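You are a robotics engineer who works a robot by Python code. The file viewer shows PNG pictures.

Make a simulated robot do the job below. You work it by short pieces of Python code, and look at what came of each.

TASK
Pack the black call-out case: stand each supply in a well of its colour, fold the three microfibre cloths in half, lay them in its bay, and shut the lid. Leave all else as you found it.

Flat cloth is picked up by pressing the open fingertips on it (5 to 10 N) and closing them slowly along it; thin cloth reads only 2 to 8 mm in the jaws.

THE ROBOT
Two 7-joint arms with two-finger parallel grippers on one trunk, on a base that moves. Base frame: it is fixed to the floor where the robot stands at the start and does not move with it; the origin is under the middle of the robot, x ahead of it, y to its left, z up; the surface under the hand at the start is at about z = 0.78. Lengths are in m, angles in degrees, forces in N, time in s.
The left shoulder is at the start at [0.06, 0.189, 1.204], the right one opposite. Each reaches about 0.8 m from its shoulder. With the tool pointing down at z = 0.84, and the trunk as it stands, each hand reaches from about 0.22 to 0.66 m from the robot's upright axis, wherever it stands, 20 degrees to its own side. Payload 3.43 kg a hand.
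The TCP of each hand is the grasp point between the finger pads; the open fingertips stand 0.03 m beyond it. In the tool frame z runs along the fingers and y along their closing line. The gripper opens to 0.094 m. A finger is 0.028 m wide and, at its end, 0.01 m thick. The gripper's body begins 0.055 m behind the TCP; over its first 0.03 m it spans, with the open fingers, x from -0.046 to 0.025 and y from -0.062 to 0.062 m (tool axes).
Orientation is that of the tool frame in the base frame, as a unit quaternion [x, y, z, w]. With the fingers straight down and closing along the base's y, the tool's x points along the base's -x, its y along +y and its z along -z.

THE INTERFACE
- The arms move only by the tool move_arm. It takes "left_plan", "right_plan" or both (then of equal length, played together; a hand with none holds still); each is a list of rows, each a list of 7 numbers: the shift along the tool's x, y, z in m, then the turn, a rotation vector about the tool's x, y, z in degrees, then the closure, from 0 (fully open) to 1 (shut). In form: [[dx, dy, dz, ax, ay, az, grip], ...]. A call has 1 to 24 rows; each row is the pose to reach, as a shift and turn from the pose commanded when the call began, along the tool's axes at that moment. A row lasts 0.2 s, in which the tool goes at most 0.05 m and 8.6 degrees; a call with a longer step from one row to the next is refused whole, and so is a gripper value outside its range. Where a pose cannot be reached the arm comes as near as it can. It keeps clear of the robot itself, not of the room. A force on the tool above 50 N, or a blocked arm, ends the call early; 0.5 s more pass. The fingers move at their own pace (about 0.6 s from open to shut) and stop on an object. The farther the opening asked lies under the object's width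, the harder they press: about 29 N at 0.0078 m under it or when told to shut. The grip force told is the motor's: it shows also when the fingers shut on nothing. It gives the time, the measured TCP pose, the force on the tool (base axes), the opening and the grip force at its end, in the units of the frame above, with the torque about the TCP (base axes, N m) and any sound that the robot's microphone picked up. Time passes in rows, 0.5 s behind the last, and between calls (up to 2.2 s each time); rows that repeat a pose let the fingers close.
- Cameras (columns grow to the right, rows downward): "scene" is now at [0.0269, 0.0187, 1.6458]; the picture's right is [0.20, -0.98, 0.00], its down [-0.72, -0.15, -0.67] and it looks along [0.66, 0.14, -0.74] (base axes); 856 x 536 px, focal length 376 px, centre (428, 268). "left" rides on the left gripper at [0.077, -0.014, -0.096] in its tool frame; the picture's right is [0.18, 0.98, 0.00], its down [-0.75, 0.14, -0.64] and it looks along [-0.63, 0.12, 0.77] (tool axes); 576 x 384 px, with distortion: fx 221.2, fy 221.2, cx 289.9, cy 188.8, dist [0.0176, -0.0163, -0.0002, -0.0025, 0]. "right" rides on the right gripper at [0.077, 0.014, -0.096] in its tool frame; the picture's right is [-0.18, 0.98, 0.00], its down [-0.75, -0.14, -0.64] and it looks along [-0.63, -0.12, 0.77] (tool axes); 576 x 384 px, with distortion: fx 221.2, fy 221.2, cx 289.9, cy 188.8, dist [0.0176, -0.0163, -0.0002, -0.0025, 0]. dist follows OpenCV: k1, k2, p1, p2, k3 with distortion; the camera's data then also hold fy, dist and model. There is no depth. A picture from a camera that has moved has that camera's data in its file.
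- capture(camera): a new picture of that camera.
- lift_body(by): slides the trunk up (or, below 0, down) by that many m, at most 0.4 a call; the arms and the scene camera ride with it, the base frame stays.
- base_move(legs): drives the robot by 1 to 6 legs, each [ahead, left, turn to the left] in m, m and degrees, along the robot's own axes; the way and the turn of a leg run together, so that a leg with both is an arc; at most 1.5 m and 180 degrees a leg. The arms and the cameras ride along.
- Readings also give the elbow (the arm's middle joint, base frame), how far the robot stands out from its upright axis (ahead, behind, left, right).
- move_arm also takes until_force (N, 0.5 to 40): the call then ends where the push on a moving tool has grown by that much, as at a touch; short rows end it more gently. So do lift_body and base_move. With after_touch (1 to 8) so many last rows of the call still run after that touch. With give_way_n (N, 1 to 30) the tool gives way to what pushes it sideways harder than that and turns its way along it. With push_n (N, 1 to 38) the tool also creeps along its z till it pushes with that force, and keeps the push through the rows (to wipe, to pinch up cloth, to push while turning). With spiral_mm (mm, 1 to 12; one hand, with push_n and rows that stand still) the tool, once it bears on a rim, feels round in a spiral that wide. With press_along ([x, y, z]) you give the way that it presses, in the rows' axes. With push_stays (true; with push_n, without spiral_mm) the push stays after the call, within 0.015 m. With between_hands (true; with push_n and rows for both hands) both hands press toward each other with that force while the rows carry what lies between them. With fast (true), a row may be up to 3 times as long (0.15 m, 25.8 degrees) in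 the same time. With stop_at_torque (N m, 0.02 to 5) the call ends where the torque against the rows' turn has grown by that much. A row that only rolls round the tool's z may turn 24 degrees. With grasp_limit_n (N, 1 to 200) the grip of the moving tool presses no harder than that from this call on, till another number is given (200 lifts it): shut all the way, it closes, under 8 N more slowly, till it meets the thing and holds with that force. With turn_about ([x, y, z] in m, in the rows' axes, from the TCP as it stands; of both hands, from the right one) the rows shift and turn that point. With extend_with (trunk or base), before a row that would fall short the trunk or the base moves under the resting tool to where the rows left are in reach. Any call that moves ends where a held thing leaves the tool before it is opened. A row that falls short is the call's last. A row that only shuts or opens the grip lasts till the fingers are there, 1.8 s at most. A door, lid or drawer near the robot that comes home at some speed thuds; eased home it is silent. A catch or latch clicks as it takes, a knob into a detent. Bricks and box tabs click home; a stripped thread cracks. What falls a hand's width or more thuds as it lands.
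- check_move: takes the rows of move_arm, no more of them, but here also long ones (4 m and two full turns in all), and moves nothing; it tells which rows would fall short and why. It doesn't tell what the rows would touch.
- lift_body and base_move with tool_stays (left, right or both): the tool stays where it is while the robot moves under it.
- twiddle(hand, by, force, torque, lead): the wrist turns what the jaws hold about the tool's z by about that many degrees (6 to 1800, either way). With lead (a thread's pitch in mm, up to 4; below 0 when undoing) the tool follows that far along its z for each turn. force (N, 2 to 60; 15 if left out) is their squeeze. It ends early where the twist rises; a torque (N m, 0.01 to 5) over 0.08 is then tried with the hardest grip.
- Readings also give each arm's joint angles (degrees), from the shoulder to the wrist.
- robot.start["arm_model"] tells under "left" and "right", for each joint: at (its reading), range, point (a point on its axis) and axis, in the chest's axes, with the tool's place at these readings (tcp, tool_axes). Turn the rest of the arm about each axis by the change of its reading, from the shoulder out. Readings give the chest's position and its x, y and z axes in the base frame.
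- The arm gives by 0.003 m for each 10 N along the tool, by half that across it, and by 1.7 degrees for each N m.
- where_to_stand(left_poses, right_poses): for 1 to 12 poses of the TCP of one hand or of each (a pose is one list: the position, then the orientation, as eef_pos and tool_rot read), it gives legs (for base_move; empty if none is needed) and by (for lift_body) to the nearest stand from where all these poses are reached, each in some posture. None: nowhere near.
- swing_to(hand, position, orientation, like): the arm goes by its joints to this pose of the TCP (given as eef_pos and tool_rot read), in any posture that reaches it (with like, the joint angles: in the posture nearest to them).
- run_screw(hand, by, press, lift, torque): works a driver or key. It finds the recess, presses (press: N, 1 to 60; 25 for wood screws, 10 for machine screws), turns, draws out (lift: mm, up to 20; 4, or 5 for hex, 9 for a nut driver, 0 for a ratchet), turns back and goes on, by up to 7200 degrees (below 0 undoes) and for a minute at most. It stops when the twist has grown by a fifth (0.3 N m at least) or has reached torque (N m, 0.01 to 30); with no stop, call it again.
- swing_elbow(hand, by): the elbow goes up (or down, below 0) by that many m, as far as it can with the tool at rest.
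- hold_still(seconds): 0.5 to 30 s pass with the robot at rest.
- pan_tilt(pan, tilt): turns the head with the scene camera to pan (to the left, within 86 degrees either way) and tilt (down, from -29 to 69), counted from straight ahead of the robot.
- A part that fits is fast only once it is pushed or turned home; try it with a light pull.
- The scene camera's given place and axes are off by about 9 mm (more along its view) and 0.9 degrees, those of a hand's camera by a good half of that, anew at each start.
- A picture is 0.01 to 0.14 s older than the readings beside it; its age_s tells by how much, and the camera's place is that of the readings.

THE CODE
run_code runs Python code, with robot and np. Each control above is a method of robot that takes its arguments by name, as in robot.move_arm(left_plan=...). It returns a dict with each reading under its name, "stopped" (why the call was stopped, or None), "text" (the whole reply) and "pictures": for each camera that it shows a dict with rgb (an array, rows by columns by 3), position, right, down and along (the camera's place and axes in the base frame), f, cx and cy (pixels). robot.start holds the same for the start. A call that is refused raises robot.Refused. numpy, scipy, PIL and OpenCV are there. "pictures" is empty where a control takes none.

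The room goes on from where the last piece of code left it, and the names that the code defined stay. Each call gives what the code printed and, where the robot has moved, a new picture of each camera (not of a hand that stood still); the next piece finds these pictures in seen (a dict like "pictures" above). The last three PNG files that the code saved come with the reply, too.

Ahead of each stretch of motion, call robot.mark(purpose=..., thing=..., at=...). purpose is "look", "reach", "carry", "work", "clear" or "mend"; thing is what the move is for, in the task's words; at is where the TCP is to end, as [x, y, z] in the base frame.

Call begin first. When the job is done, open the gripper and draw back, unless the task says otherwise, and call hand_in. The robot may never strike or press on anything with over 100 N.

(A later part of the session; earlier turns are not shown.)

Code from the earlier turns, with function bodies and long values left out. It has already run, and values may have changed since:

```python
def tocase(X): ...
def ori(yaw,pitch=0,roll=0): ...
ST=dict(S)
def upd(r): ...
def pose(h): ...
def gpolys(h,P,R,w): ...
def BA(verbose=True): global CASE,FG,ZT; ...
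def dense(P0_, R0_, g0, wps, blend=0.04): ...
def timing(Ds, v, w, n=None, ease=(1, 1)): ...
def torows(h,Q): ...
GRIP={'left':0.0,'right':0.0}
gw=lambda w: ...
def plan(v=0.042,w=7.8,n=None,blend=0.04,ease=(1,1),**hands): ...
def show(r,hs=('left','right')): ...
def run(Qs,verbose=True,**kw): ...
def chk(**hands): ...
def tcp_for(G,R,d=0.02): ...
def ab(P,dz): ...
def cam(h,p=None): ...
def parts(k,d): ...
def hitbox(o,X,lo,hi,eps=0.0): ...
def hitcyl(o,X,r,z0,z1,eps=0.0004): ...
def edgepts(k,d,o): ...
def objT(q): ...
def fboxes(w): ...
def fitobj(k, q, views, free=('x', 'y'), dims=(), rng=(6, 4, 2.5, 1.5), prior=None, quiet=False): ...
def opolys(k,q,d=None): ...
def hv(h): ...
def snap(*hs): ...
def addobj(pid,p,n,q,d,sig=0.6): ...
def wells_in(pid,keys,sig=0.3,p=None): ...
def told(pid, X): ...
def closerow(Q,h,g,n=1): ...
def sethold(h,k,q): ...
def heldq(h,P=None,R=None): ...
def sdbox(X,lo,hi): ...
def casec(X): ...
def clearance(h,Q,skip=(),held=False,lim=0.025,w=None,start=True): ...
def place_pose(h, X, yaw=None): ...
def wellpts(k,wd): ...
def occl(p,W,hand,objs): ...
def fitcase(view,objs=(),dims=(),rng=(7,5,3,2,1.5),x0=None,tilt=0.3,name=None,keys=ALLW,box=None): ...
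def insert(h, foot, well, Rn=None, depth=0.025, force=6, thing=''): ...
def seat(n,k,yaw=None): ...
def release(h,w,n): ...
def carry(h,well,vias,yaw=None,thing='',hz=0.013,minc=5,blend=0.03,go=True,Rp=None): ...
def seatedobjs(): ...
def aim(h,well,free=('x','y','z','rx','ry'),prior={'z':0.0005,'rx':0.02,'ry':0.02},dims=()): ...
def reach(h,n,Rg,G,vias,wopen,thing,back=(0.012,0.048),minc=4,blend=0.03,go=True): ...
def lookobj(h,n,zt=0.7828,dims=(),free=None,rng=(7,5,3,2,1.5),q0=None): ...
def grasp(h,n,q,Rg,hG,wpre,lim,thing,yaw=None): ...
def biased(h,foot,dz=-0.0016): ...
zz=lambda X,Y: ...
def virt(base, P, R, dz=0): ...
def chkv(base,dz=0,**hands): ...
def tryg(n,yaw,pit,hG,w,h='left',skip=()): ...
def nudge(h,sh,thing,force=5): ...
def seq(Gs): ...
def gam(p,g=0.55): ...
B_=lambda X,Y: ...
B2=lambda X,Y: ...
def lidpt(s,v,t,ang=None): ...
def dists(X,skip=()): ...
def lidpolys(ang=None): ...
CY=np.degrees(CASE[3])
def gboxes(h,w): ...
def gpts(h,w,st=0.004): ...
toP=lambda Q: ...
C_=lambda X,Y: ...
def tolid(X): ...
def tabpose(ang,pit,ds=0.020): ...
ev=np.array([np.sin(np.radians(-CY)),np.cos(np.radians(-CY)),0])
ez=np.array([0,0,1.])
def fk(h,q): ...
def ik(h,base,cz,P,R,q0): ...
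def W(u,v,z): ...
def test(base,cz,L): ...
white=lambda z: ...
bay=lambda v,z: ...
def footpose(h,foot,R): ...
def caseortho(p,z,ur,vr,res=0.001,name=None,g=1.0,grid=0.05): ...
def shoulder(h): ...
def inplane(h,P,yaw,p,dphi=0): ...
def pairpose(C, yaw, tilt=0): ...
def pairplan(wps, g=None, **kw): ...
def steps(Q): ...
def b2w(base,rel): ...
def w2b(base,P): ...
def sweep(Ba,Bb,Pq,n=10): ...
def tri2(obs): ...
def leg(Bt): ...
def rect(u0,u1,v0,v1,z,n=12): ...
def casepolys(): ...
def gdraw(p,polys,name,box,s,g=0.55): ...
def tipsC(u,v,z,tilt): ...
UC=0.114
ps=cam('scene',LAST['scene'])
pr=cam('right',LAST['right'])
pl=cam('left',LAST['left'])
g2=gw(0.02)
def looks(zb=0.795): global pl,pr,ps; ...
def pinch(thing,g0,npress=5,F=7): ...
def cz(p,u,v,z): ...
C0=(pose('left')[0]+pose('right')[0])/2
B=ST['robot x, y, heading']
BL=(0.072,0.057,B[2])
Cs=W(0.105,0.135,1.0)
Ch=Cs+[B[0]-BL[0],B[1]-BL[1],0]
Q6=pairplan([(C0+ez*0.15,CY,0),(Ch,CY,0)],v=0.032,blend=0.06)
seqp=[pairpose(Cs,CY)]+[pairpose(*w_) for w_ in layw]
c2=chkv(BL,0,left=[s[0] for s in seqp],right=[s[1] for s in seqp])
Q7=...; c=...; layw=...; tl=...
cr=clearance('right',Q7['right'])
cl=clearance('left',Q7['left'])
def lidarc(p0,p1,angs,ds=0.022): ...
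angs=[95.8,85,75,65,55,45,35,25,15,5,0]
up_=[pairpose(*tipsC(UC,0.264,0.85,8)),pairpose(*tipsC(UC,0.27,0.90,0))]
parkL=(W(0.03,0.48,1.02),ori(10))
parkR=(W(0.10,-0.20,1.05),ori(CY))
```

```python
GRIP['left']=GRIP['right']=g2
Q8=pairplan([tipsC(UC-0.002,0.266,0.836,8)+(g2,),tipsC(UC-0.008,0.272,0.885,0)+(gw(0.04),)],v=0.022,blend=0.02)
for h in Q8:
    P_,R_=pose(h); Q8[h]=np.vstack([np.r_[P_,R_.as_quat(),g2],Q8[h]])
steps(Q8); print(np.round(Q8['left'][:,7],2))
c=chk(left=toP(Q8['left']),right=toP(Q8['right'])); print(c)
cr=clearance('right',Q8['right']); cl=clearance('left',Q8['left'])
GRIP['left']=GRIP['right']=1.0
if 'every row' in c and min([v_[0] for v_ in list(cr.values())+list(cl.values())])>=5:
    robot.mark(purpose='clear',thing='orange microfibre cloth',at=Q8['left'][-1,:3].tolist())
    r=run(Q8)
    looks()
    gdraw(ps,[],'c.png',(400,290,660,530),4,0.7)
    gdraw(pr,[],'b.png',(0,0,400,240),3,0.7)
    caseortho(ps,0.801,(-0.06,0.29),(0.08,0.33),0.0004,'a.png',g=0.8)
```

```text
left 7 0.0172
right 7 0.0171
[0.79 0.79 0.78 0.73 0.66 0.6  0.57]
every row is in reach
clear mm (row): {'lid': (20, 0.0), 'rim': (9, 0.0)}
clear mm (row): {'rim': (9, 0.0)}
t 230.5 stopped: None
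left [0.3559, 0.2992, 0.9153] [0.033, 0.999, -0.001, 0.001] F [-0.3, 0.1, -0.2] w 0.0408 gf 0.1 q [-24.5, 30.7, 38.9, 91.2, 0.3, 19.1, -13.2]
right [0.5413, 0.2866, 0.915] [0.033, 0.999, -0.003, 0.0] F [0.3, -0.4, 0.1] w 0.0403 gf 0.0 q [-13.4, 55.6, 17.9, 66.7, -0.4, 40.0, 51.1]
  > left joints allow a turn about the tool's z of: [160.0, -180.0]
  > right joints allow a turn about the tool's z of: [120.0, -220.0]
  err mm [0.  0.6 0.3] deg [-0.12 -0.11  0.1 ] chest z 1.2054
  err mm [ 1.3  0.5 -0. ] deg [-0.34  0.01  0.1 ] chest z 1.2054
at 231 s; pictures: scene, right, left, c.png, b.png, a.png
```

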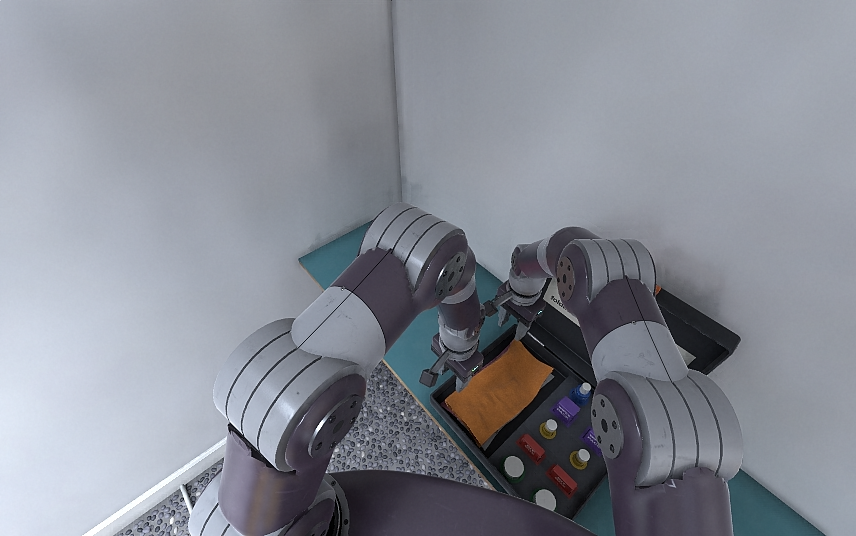

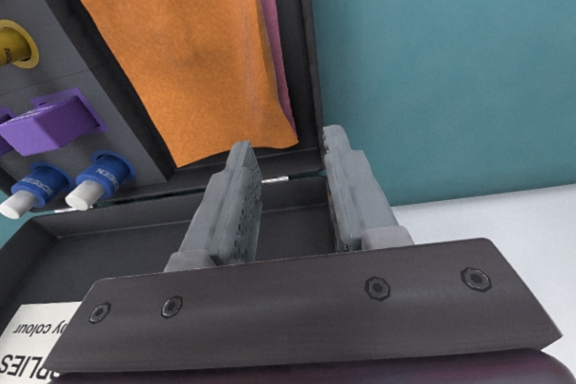

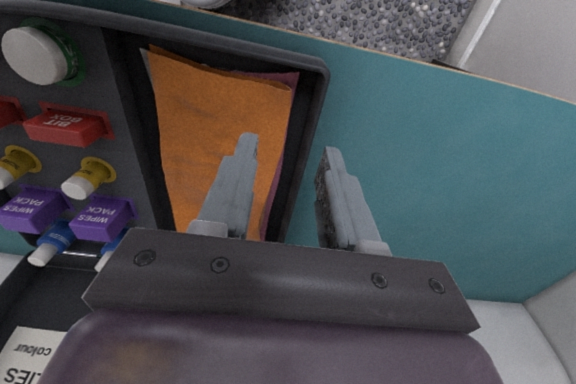

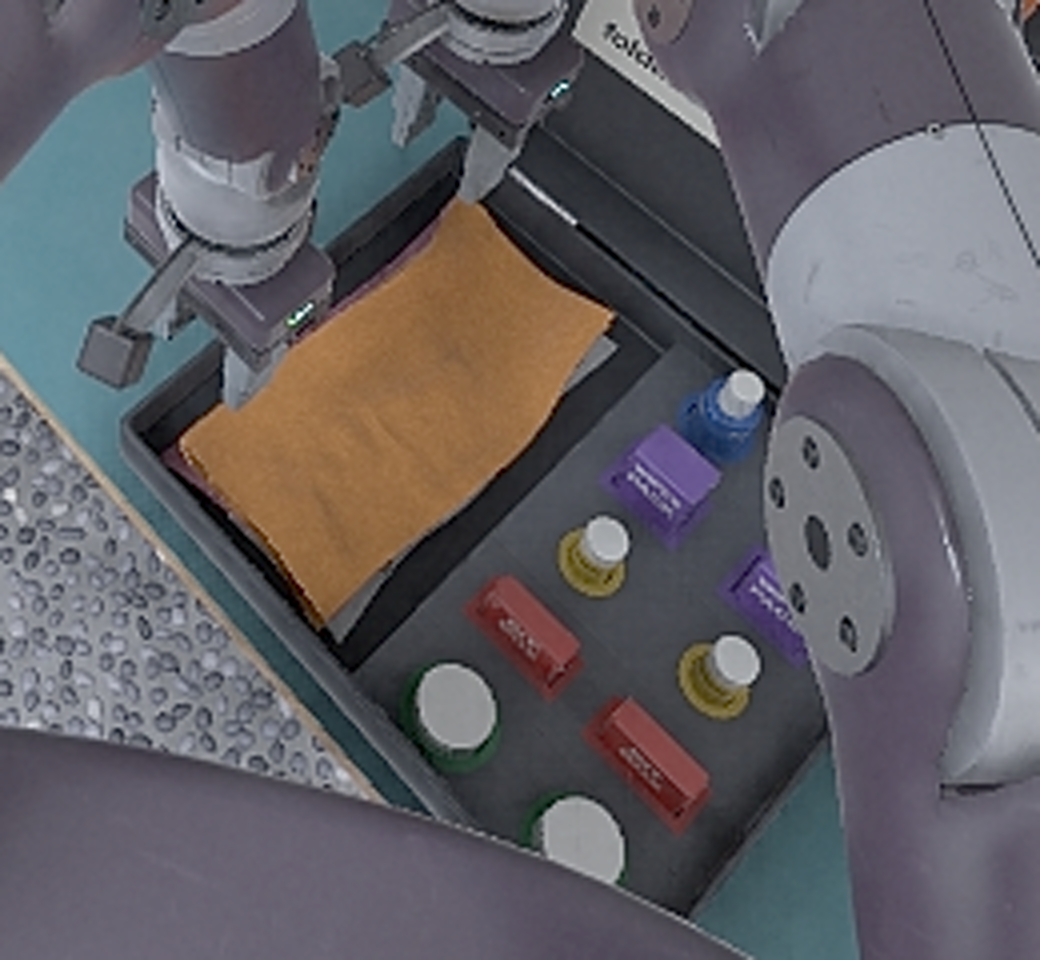

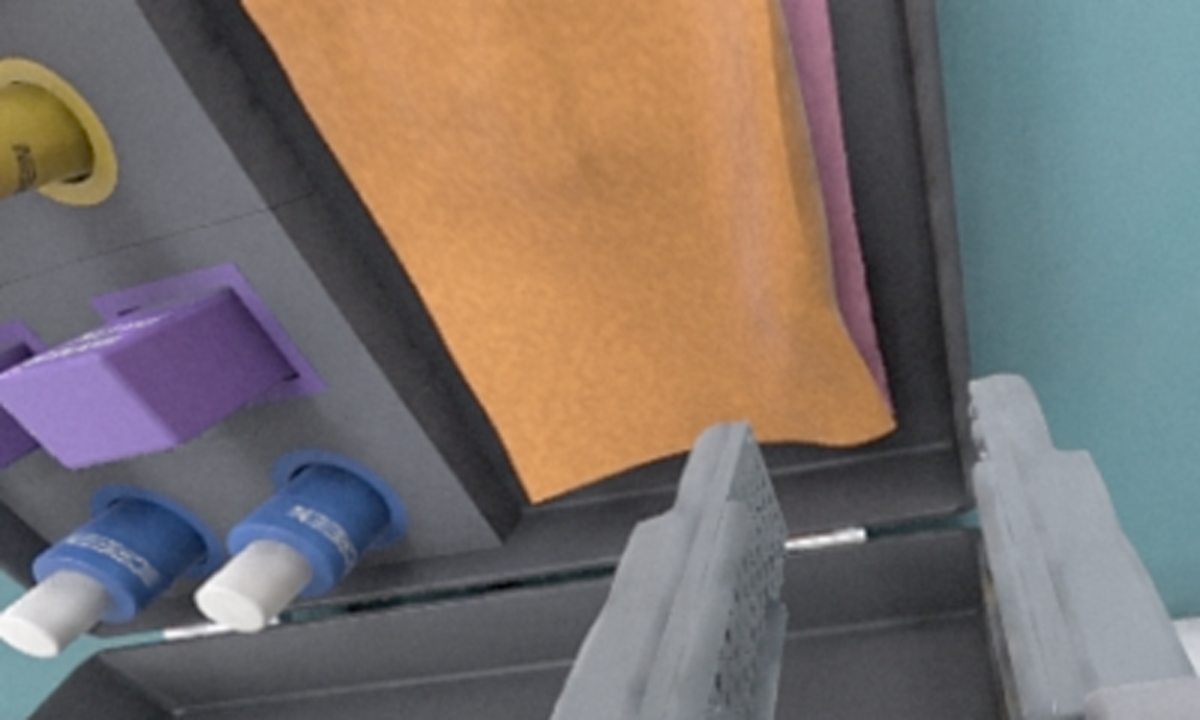

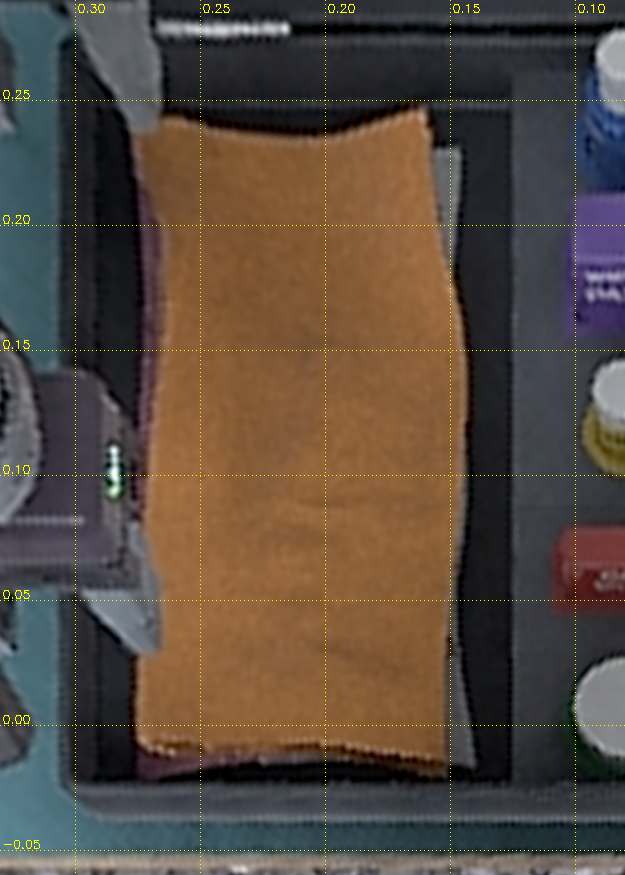

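```python
def tt(obs):
    X,e=tri2(obs); return np.round(tocase(X),3),e
print('far free',tt([(ps,400+614/4,290+314/4),(pr,533/3,503/3)]))
print('far fold',tt([(ps,400+468/4,290+198/4),(pr,895/3,428/3)]))
gdraw(pl,[],'a.png',(120,20,340,150),6,0.7)
gdraw(ps,[],'b.png',(430,380,500,460),12,0.7)
```

```text
far free (array([0.232, 0.156, 0.824]), [0.5, 0.5])
far fold (array([0.244, 0.272, 0.792]), [1.6, 1.6])
at 231 s; pictures: a.png, b.png
```

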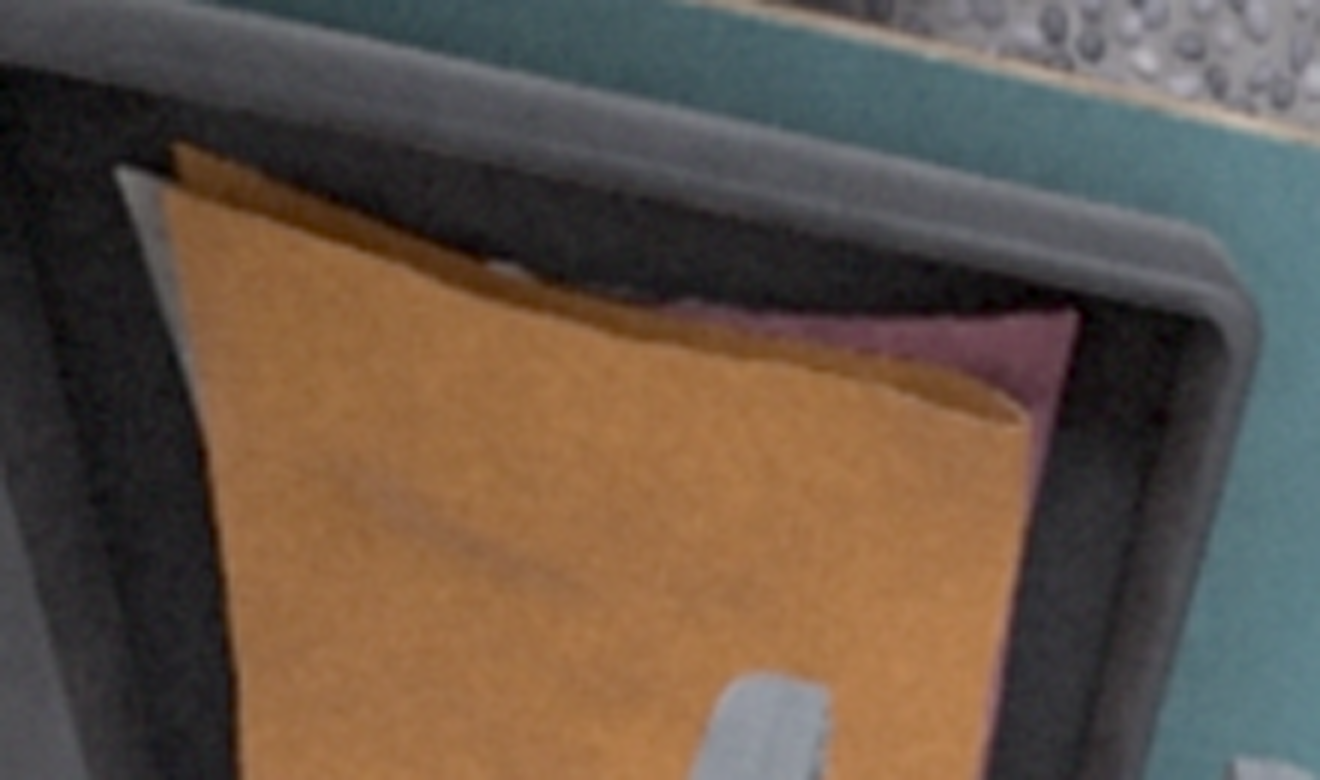

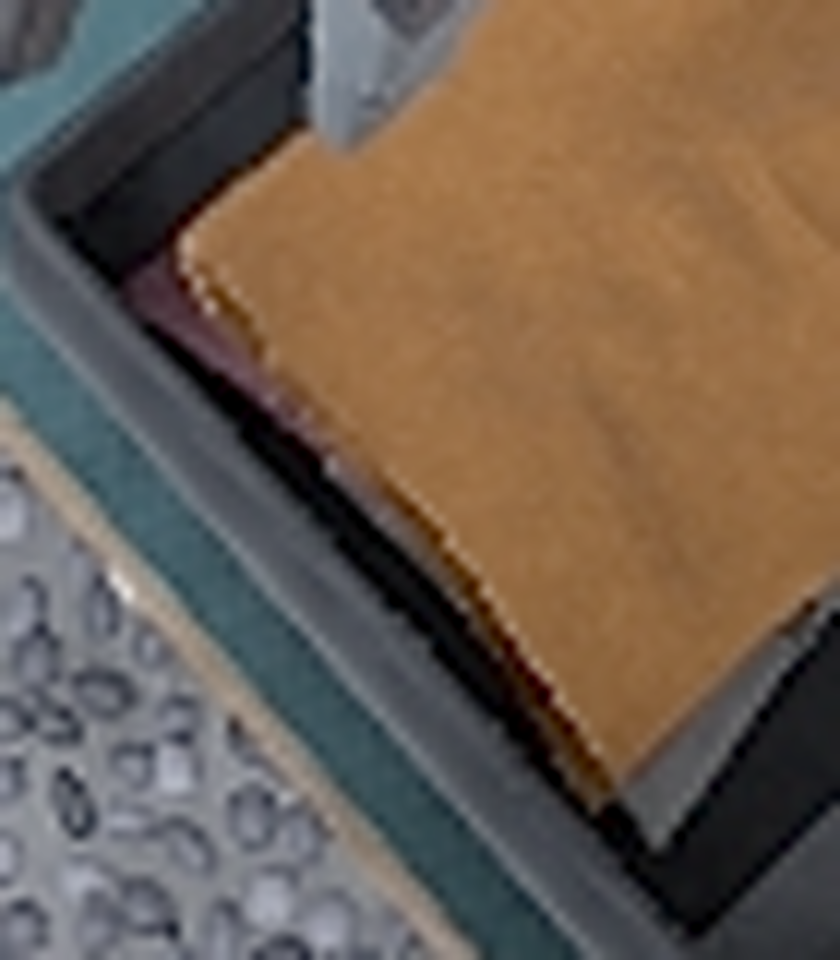

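```python
LIDANG=95.8
Pt,Rt=tabpose(95.8,38,0.021)
pre=Pt-Rt.apply([0,0,0.04])
wr=[(W(0.175,0.225,1.04),ori(CY,14),0.2),(W(0.205,0.14,1.175),ori(CY,33),0.0),(pre,Rt,0.0)]
parkL=(W(0.03,0.44,0.98),ori(CY+10))
Q9=plan(right=wr,left=[parkL+(None,)],v=0.042)
steps(Q9)
c=chk(left=toP(Q9['left']),right=toP(Q9['right'])); print(c)
cr=clearance('right',Q9['right'],lim=0.04); cl=clearance('left',Q9['left'])
A=lidarc(38,0,angs)
Lr=toP(Q9['right'])[1::2]+[(pre,Rt)]+A; Ll=toP(Q9['left'])[1::2]; Ll=Ll+[parkL]*(len(Lr)-len(Ll))
c2=chk(left=Ll,right=Lr); print(c2)
if 'every row' in c and 'every row' in c2 and min([v_[0] for v_ in list(cr.values())+list(cl.values())]+[99])>=12:
    robot.mark(purpose='reach',thing='lid of the call-out case (orange tab)',at=Pt.tolist())
    r=run(Q9)
    looks()
    tabp=[np.array([lidpt(s_,v_,t_,95.8) for s_,v_ in [(0.296,0.0815),(0.317,0.0815),(0.317,0.162),(0.296,0.162),(0.296,0.0815)]]) for t_ in (0.003,0.011)]
    gdraw(pr,tabp,'a.png',(150,40,440,220),4,0.8)
```

```text
right 11 0.0379
left 11 0.0211
every row is in reach
clear mm (row): {'lid': (33, 0.0), 'tab': (28, 11.0)}
clear mm (row): {}
every row is in reach
t 233.2 stopped: None
right [0.5957, 0.1304, 1.1845] [0.032, 0.945, -0.013, 0.325] F [-0.6, -1.2, -0.6] w 0.0941 gf 0.1 q [-5.1, 1.7, 25.8, 102.1, -52.7, 31.7, 84.1]
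left [0.3832, 0.4643, 0.9803] [-0.051, 0.999, 0.002, 0.001] F [-0.1, -0.3, 0.0] w 0.0408 gf 0.1 q [-3.8, 35.2, 29.4, 76.6, -0.2, 38.5, -23.8]
  > left joints allow a turn about the tool's z of: [140.0, -190.0]
  > right joints allow a turn about the tool's z of: [100.0, -260.0]
  err mm [-0.7 -1.   0. ] deg [-0.21  0.05 -0.07] chest z 1.2088
  err mm [-0.3 -0.8  0.3] deg [ 0.23 -0.1  -0.27] chest z 1.2088
at 233 s; pictures: scene, right, left, a.png
```

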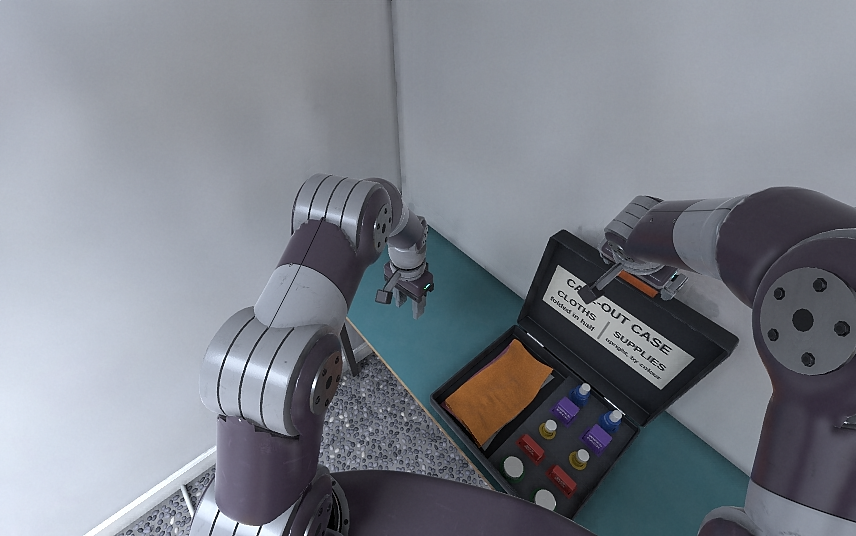

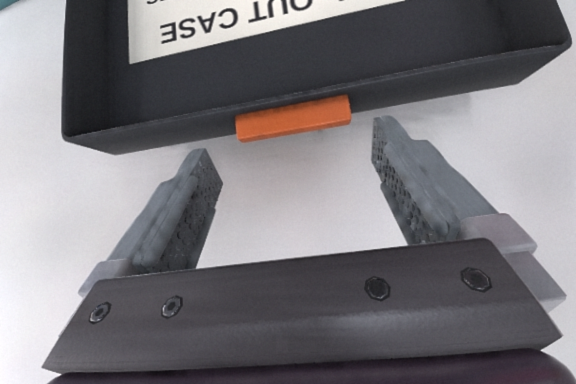

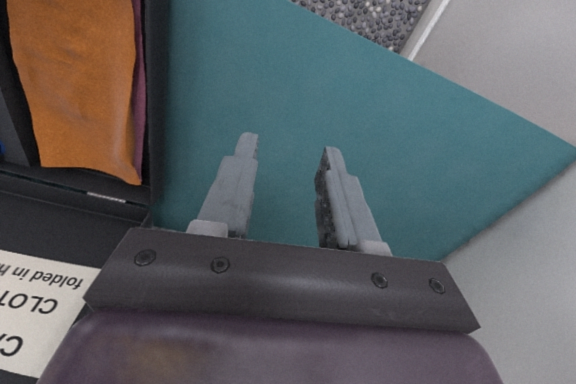

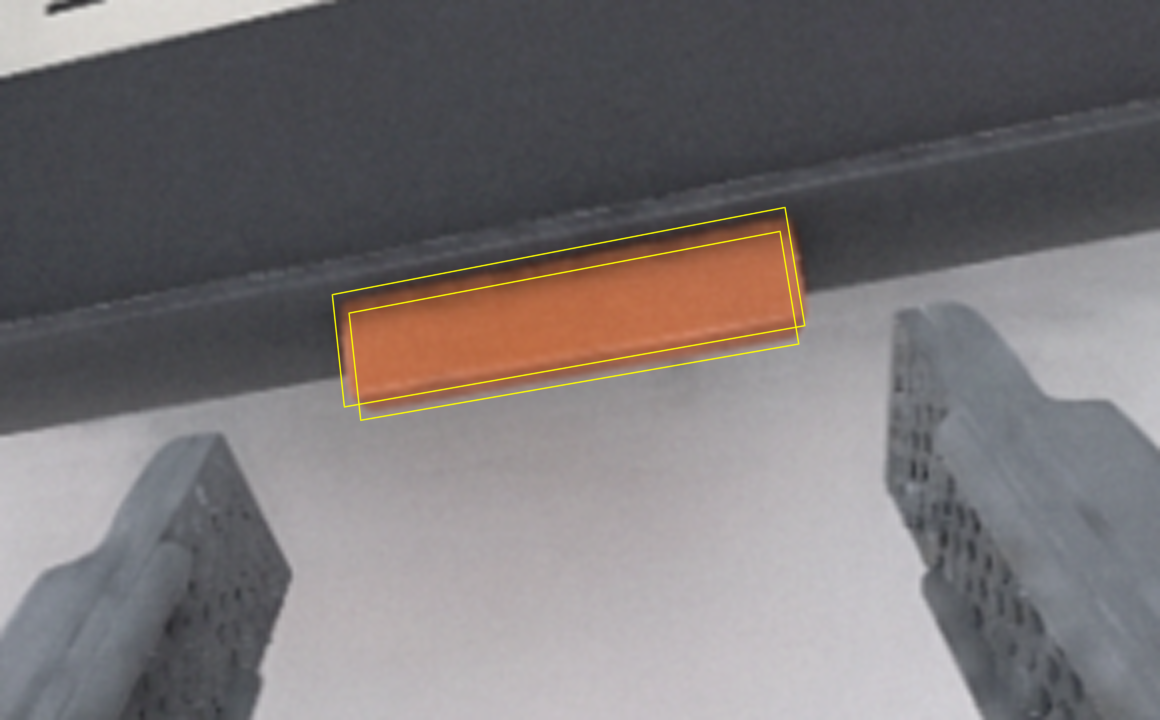

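```python
gdraw(ps,[],'a.png',(420,310,660,535),5,0.7)
gdraw(pl,[],'b.png',(0,0,200,230),5,0.7)
```

```text
at 233 s; pictures: a.png, b.png
```

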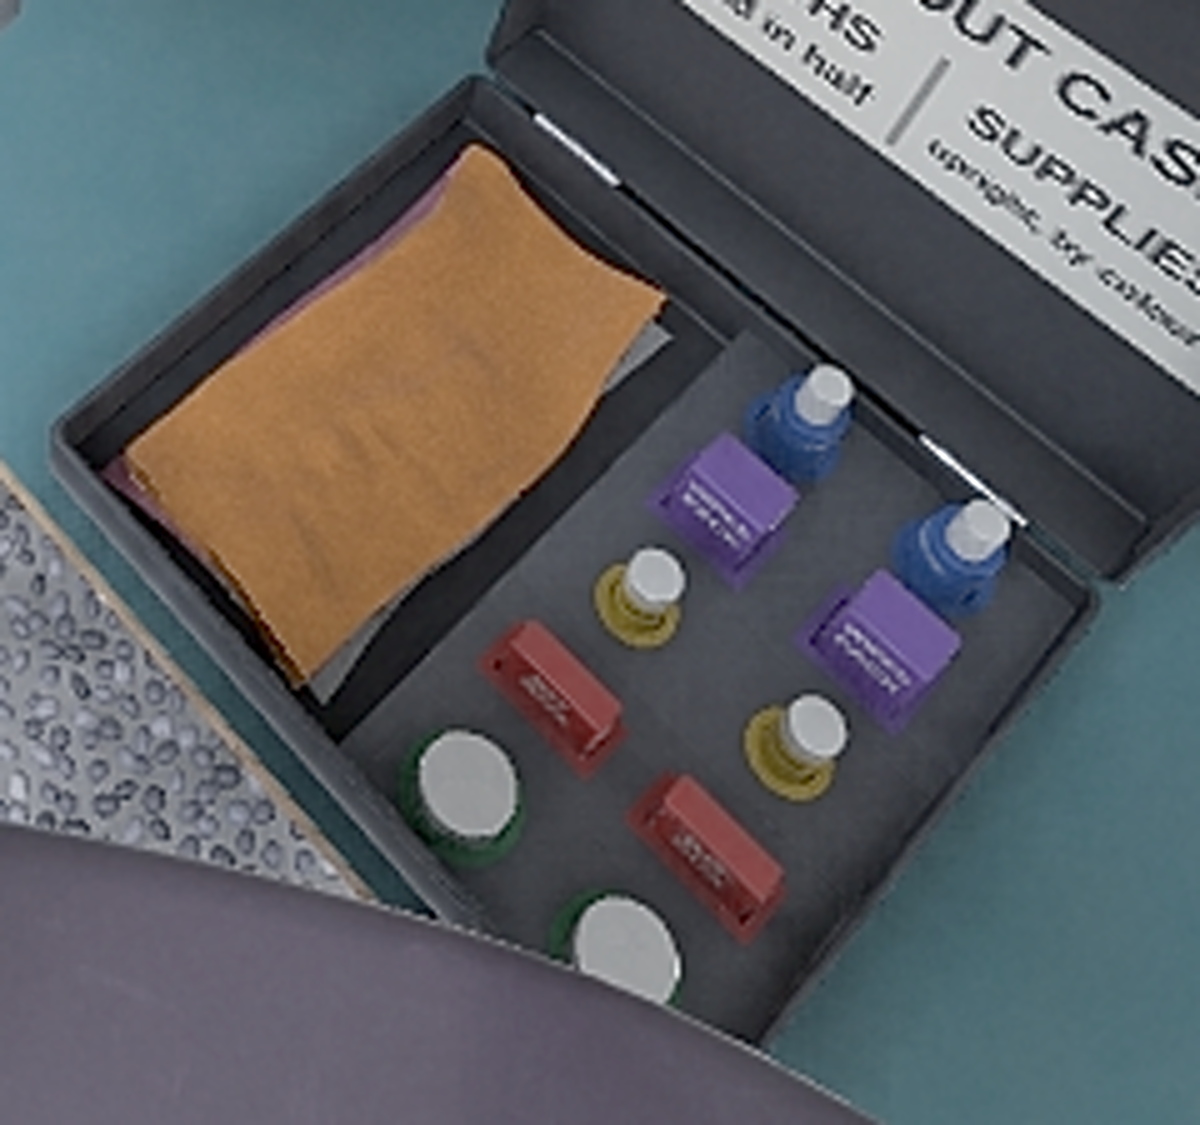

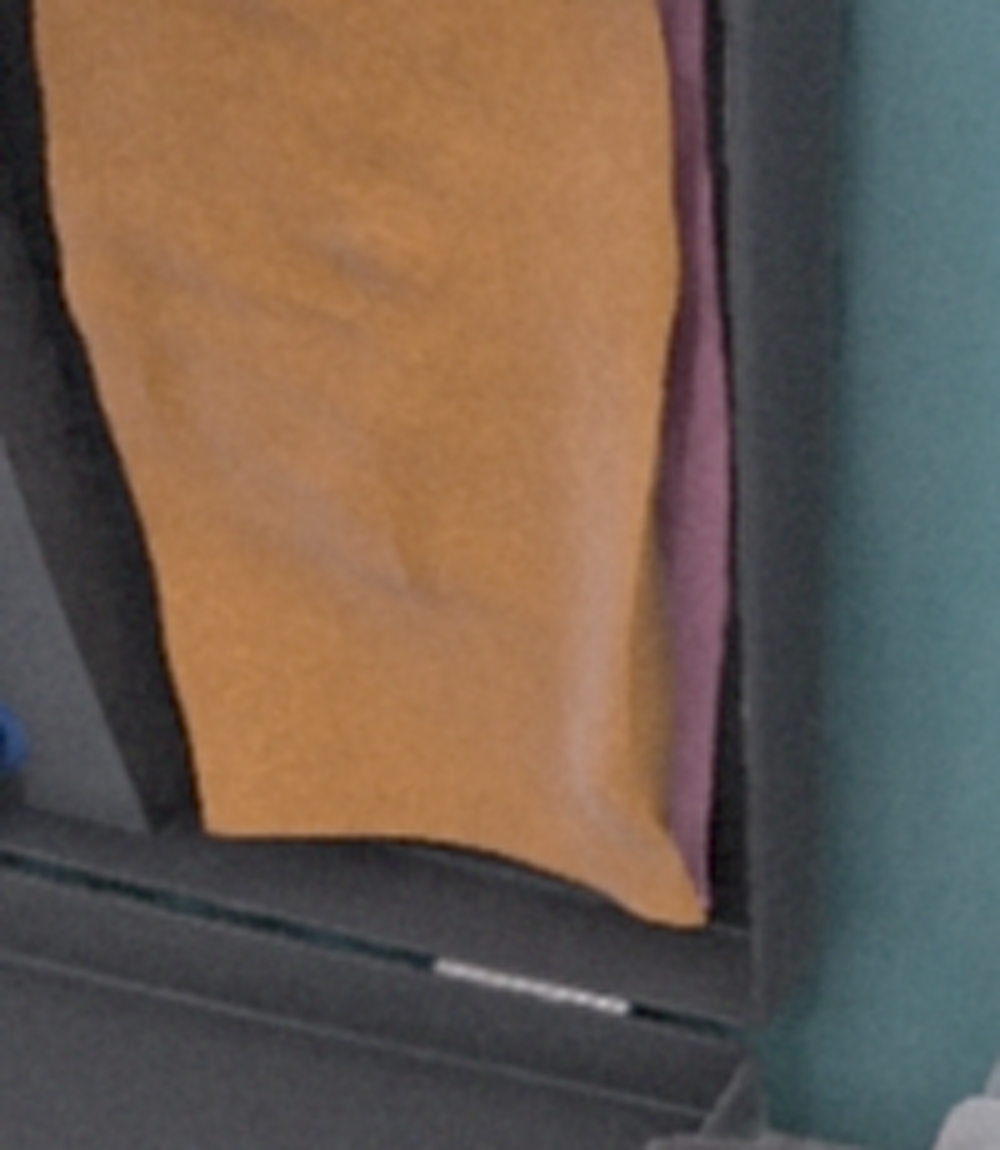

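```python
dv=ev*0.0005
robot.mark(purpose='reach',thing='lid of the call-out case (orange tab)',at=Pt.tolist())
Q=plan(right=[(Pt+dv,Rt,None)],v=0.025)
Q=closerow(Q,'right',1.0) or Q
r=run(Q,grasp_limit_n=13)
w_=ST['right_grip_width']
if 0.076<w_<0.083:
    A=lidarc(38,0,list(np.arange(90,5,-6.0))[:-1]+[6.0],ds=0.021)
    Q=plan(right=[(p_+dv,R_,None) for p_,R_ in A],v=0.027,blend=0.01); steps(Q)
    c=chk(right=toP(Q['right'])) if len(Q['right'])<=24 else 'too long'; print(c)
    if 'every row' in c:
        robot.mark(purpose='work',thing='lid of the call-out case (shut it)',at=tabpose(0,0,0.021)[0].tolist())
        r=run(Q); print(r['text'][-400:])
```

```text
t 235.5 stopped: None
right [0.6218, 0.1306, 1.1526] [0.033, 0.945, -0.009, 0.326] F [-0.4, -2.5, -0.7] w 0.0799 gf 11.7 q [-2.5, 6.4, 29.3, 97.7, -58.1, 27.7, 88.5]
  > right joints allow a turn about the tool's z of: [100.0, -260.0]
  err mm [ 0.8  0.4 -0.4] deg [ 0.25 -0.07 -0.02] chest z 1.2088
right 20 0.0262
every row is in reach
t 241.2 stopped: stopped in row 20 (right hand): the held thing left the tool; the commanded pose is now the measured one
right [0.2807, 0.1528, 0.8867] [0.032, 0.999, -0.001, 0.017] F [-1.0, 0.0, 0.4] w 0.0401 gf 0.0 q [-39.4, 9.9, 69.3, 98.3, -47.0, 2.7, 123.7]
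  > right joints allow a turn about the tool's z of: [90.0, -360.0]
  > stopped in row 20 (right hand): the held thing left the tool; the commanded pose is now the measured one
  err mm [-3.  -0.3  0.4] deg [-0.02  0.43  0.22] chest z 1.2088
, -360.0]
trunk travel left (down, up): [-0.781, 0.209]
robot x, y, heading: [0.0487, 0.0518, 33.6]
stands out: [0.55, 0.25, 0.26, 0.28]
chest position: [0.0502, 0.0515, 1.2088]
chest axes: [[0.8325, 0.554, -0.0015], [-0.554, 0.8325, -0.0005], [0.0009, 0.0013, 1.0]]
head pan, tilt: [11.8, 47.7]
stopped in row 20 (right hand): the held thing left the tool; the commanded pose is now the measured one
at 241 s; pictures: scene, right
```

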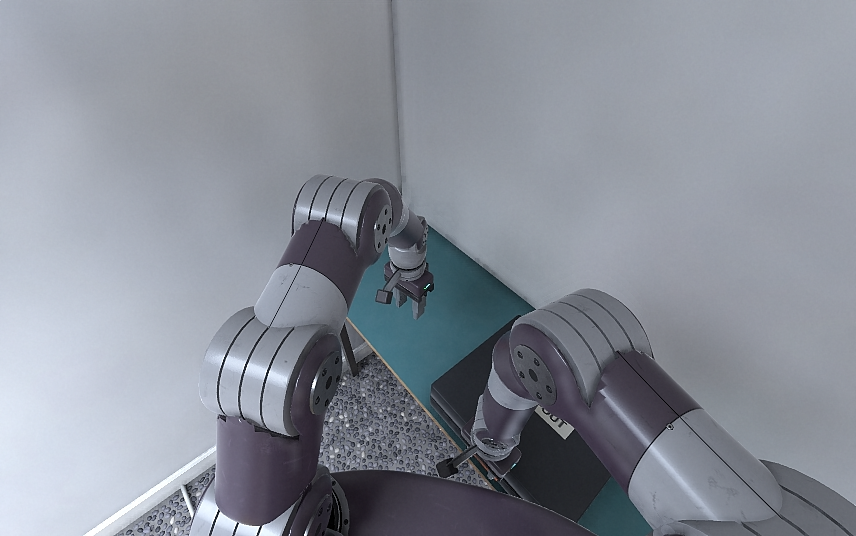

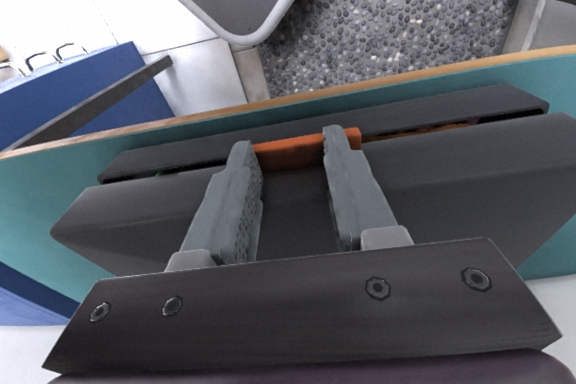

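```python
print(r['text'])
looks()
gdraw(pr,[],'a.png',(40,60,576,280),3,0.55)
def tabpolys(a): return [np.array([lidpt(s_,v_,t_,a) for s_,v_ in [(0.296,0.0815),(0.317,0.0815),(0.317,0.162),(0.296,0.162),(0.296,0.0815)]]) for t_ in (0.003,0.011)]
def lidrim(a): return [np.array([lidpt(0.295,v_,t_,a) for v_ in np.linspace(-0.053,0.298,15)]) for t_ in (-0.003,0.040)]
gdraw(pr,tabpolys(2)+lidrim(2)+[rect(-0.034,-0.034,-0.053,0.298,0.824),rect(-0.034,-0.034,-0.053,0.298,0.7815)],'b.png',(40,60,576,280),3,0.55)
gdraw(ps,[],'c.png',(410,300,660,535),4,0.55)
```

```text
time_s: 241.2
left_eef_pos: [0.3831, 0.4649, 0.9796]
left_tool_rot: [-0.051, 0.999, 0.001, 0.0]
left_wrist_force: [-0.2, -0.2, 0.2]
left_ft_torque: [0.01, -0.03, 0.01]
left_grip_width: 0.0408
left_grasp_force: 0.1
left_joint angles: [-3.8, 35.2, 29.9, 75.9, -0.2, 38.8, -23.8]
left_elbow: [0.211, 0.3651, 1.3739]
right_eef_pos: [0.2807, 0.1528, 0.8867]
right_tool_rot: [0.032, 0.999, -0.001, 0.017]
right_wrist_force: [-1.0, 0.0, 0.4]
right_ft_torque: [0.0, 0.02, 0.01]
right_grip_width: 0.0401
right_grasp_force: 0.0
right_joint angles: [-39.4, 9.9, 69.3, 98.3, -47.0, 2.7, 123.7]
right_elbow: [0.2591, 0.108, 1.3609]
right joints allow a turn about the tool's z of: [90.0, -360.0]
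trunk travel left (down, up): [-0.781, 0.209]
robot x, y, heading: [0.0487, 0.0518, 33.6]
stands out: [0.55, 0.25, 0.26, 0.28]
chest position: [0.0502, 0.0515, 1.2088]
chest axes: [[0.8325, 0.554, -0.0015], [-0.554, 0.8325, -0.0005], [0.0009, 0.0013, 1.0]]
head pan, tilt: [11.8, 47.7]
stopped in row 20 (right hand): the held thing left the tool; the commanded pose is now the measured one
at 243 s; pictures: a.png, b.png, c.png
```

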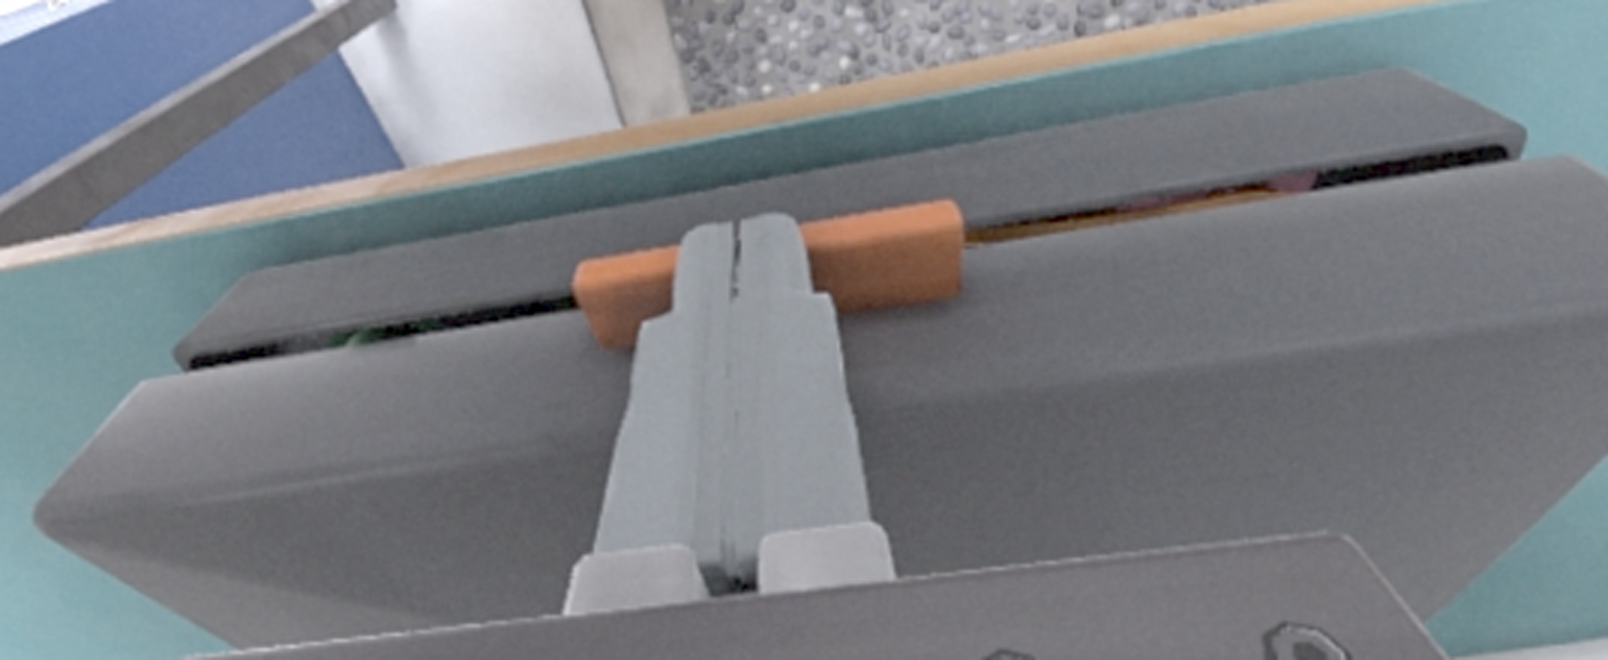

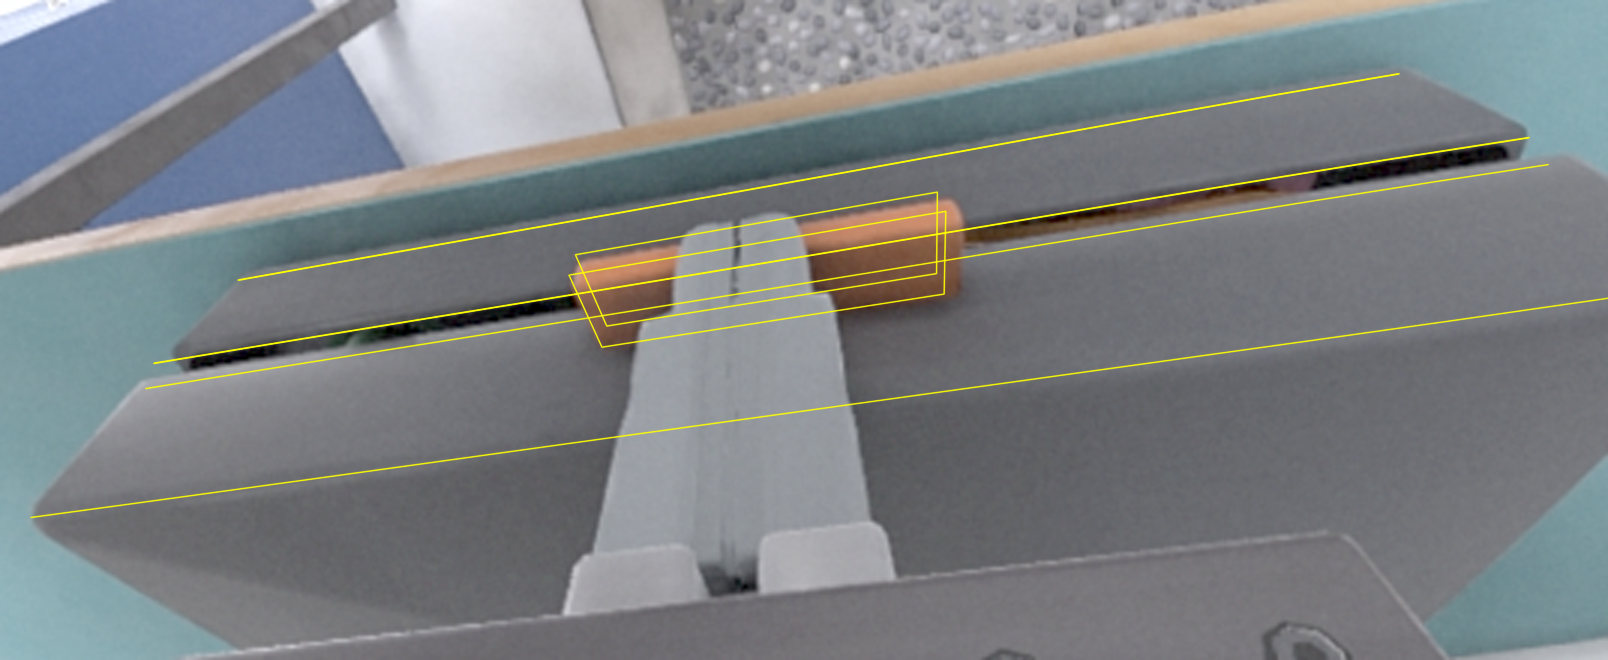

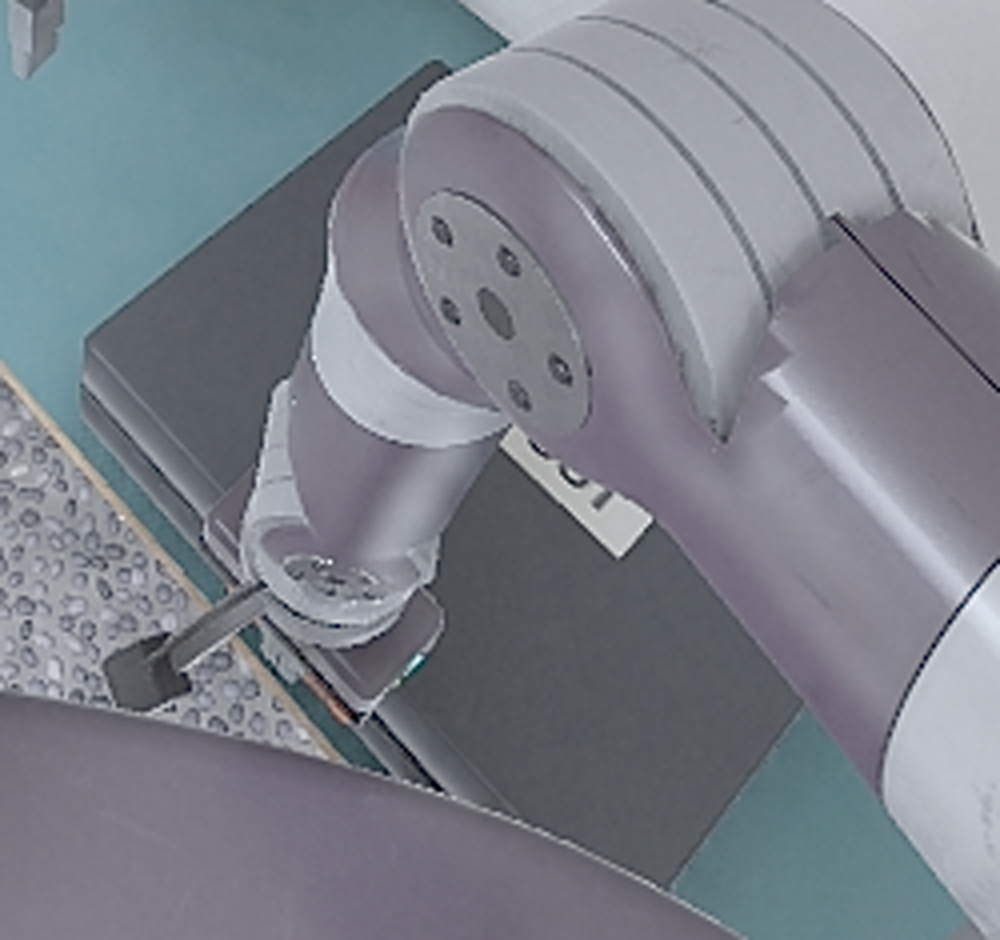

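```python
Pr,Rr=pose('right')
GRIP['right']=1.0
dz=[0.005,0.009,0.012,0.015,0.018,0.021,0.0235]
Qp=np.array([np.r_[Pr-ez*d_,Rr.as_quat(),1.0] for d_ in dz])
c=chk(right=toP(Qp)); print(c)
if 'every row' in c:
    robot.mark(purpose='work',thing='lid of the call-out case (press it home)',at=Qp[-1,:3].tolist())
    r=run({'right':Qp},until_force=30)
    print([l for l in r['text'].split('\n') if not l.startswith(('left','chest','trunk','head','stands','robot'))])
    looks()
    gdraw(pr,[],'a.png',(40,60,576,280),3,0.55)
```

```text
every row is in reach
t 245.4 stopped: stopped in row 7 (right hand): the force on the tool changed by as much as was asked; the commanded pose now lies on the row's line, as far along as the tool got
right [0.2794, 0.1538, 0.8721] [0.032, 0.999, -0.001, 0.017] F [-3.7, 0.1, 2.8] w 0.0 gf 0.2 q [-39.5, 11.0, 73.1, 93.6, -46.5, 2.6, 123.2]
  > right joints allow a turn about the tool's z of: [80.0, -360.0]
  > heard: click
  > stopped in row 7 (right hand): the force on the tool changed by as much as was asked; the commanded pose now lies on the row's line, as far along as the tool got
  err mm [-1.3  1.   8.9] deg [0. 0. 0.] chest z 1.2086
['time_s: 245.4', 'right_eef_pos: [0.2794, 0.1538, 0.8721]', 'right_tool_rot: [0.032, 0.999, -0.001, 0.017]', 'right_wrist_force: [-3.7, 0.1, 2.8]', 'right_ft_torque: [0.04, 0.13, 0.01]', 'right_grip_width: 0.0', 'right_grasp_force: 0.2', 'right_joint angles: [-39.5, 11.0, 73.1, 93.6, -46.5, 2.6, 123.2]', 'right_elbow: [0.2587, 0.1099, 1.3461]', "right joints allow a turn about the tool's z of: [80.0, -360.0]", 'heard: click', "stopped in row 7 (right hand): the force on the tool changed by as much as was asked; the commanded pose now lies on the row's line, as far along as the tool got"]
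at 245 s; pictures: scene, right, a.png
```

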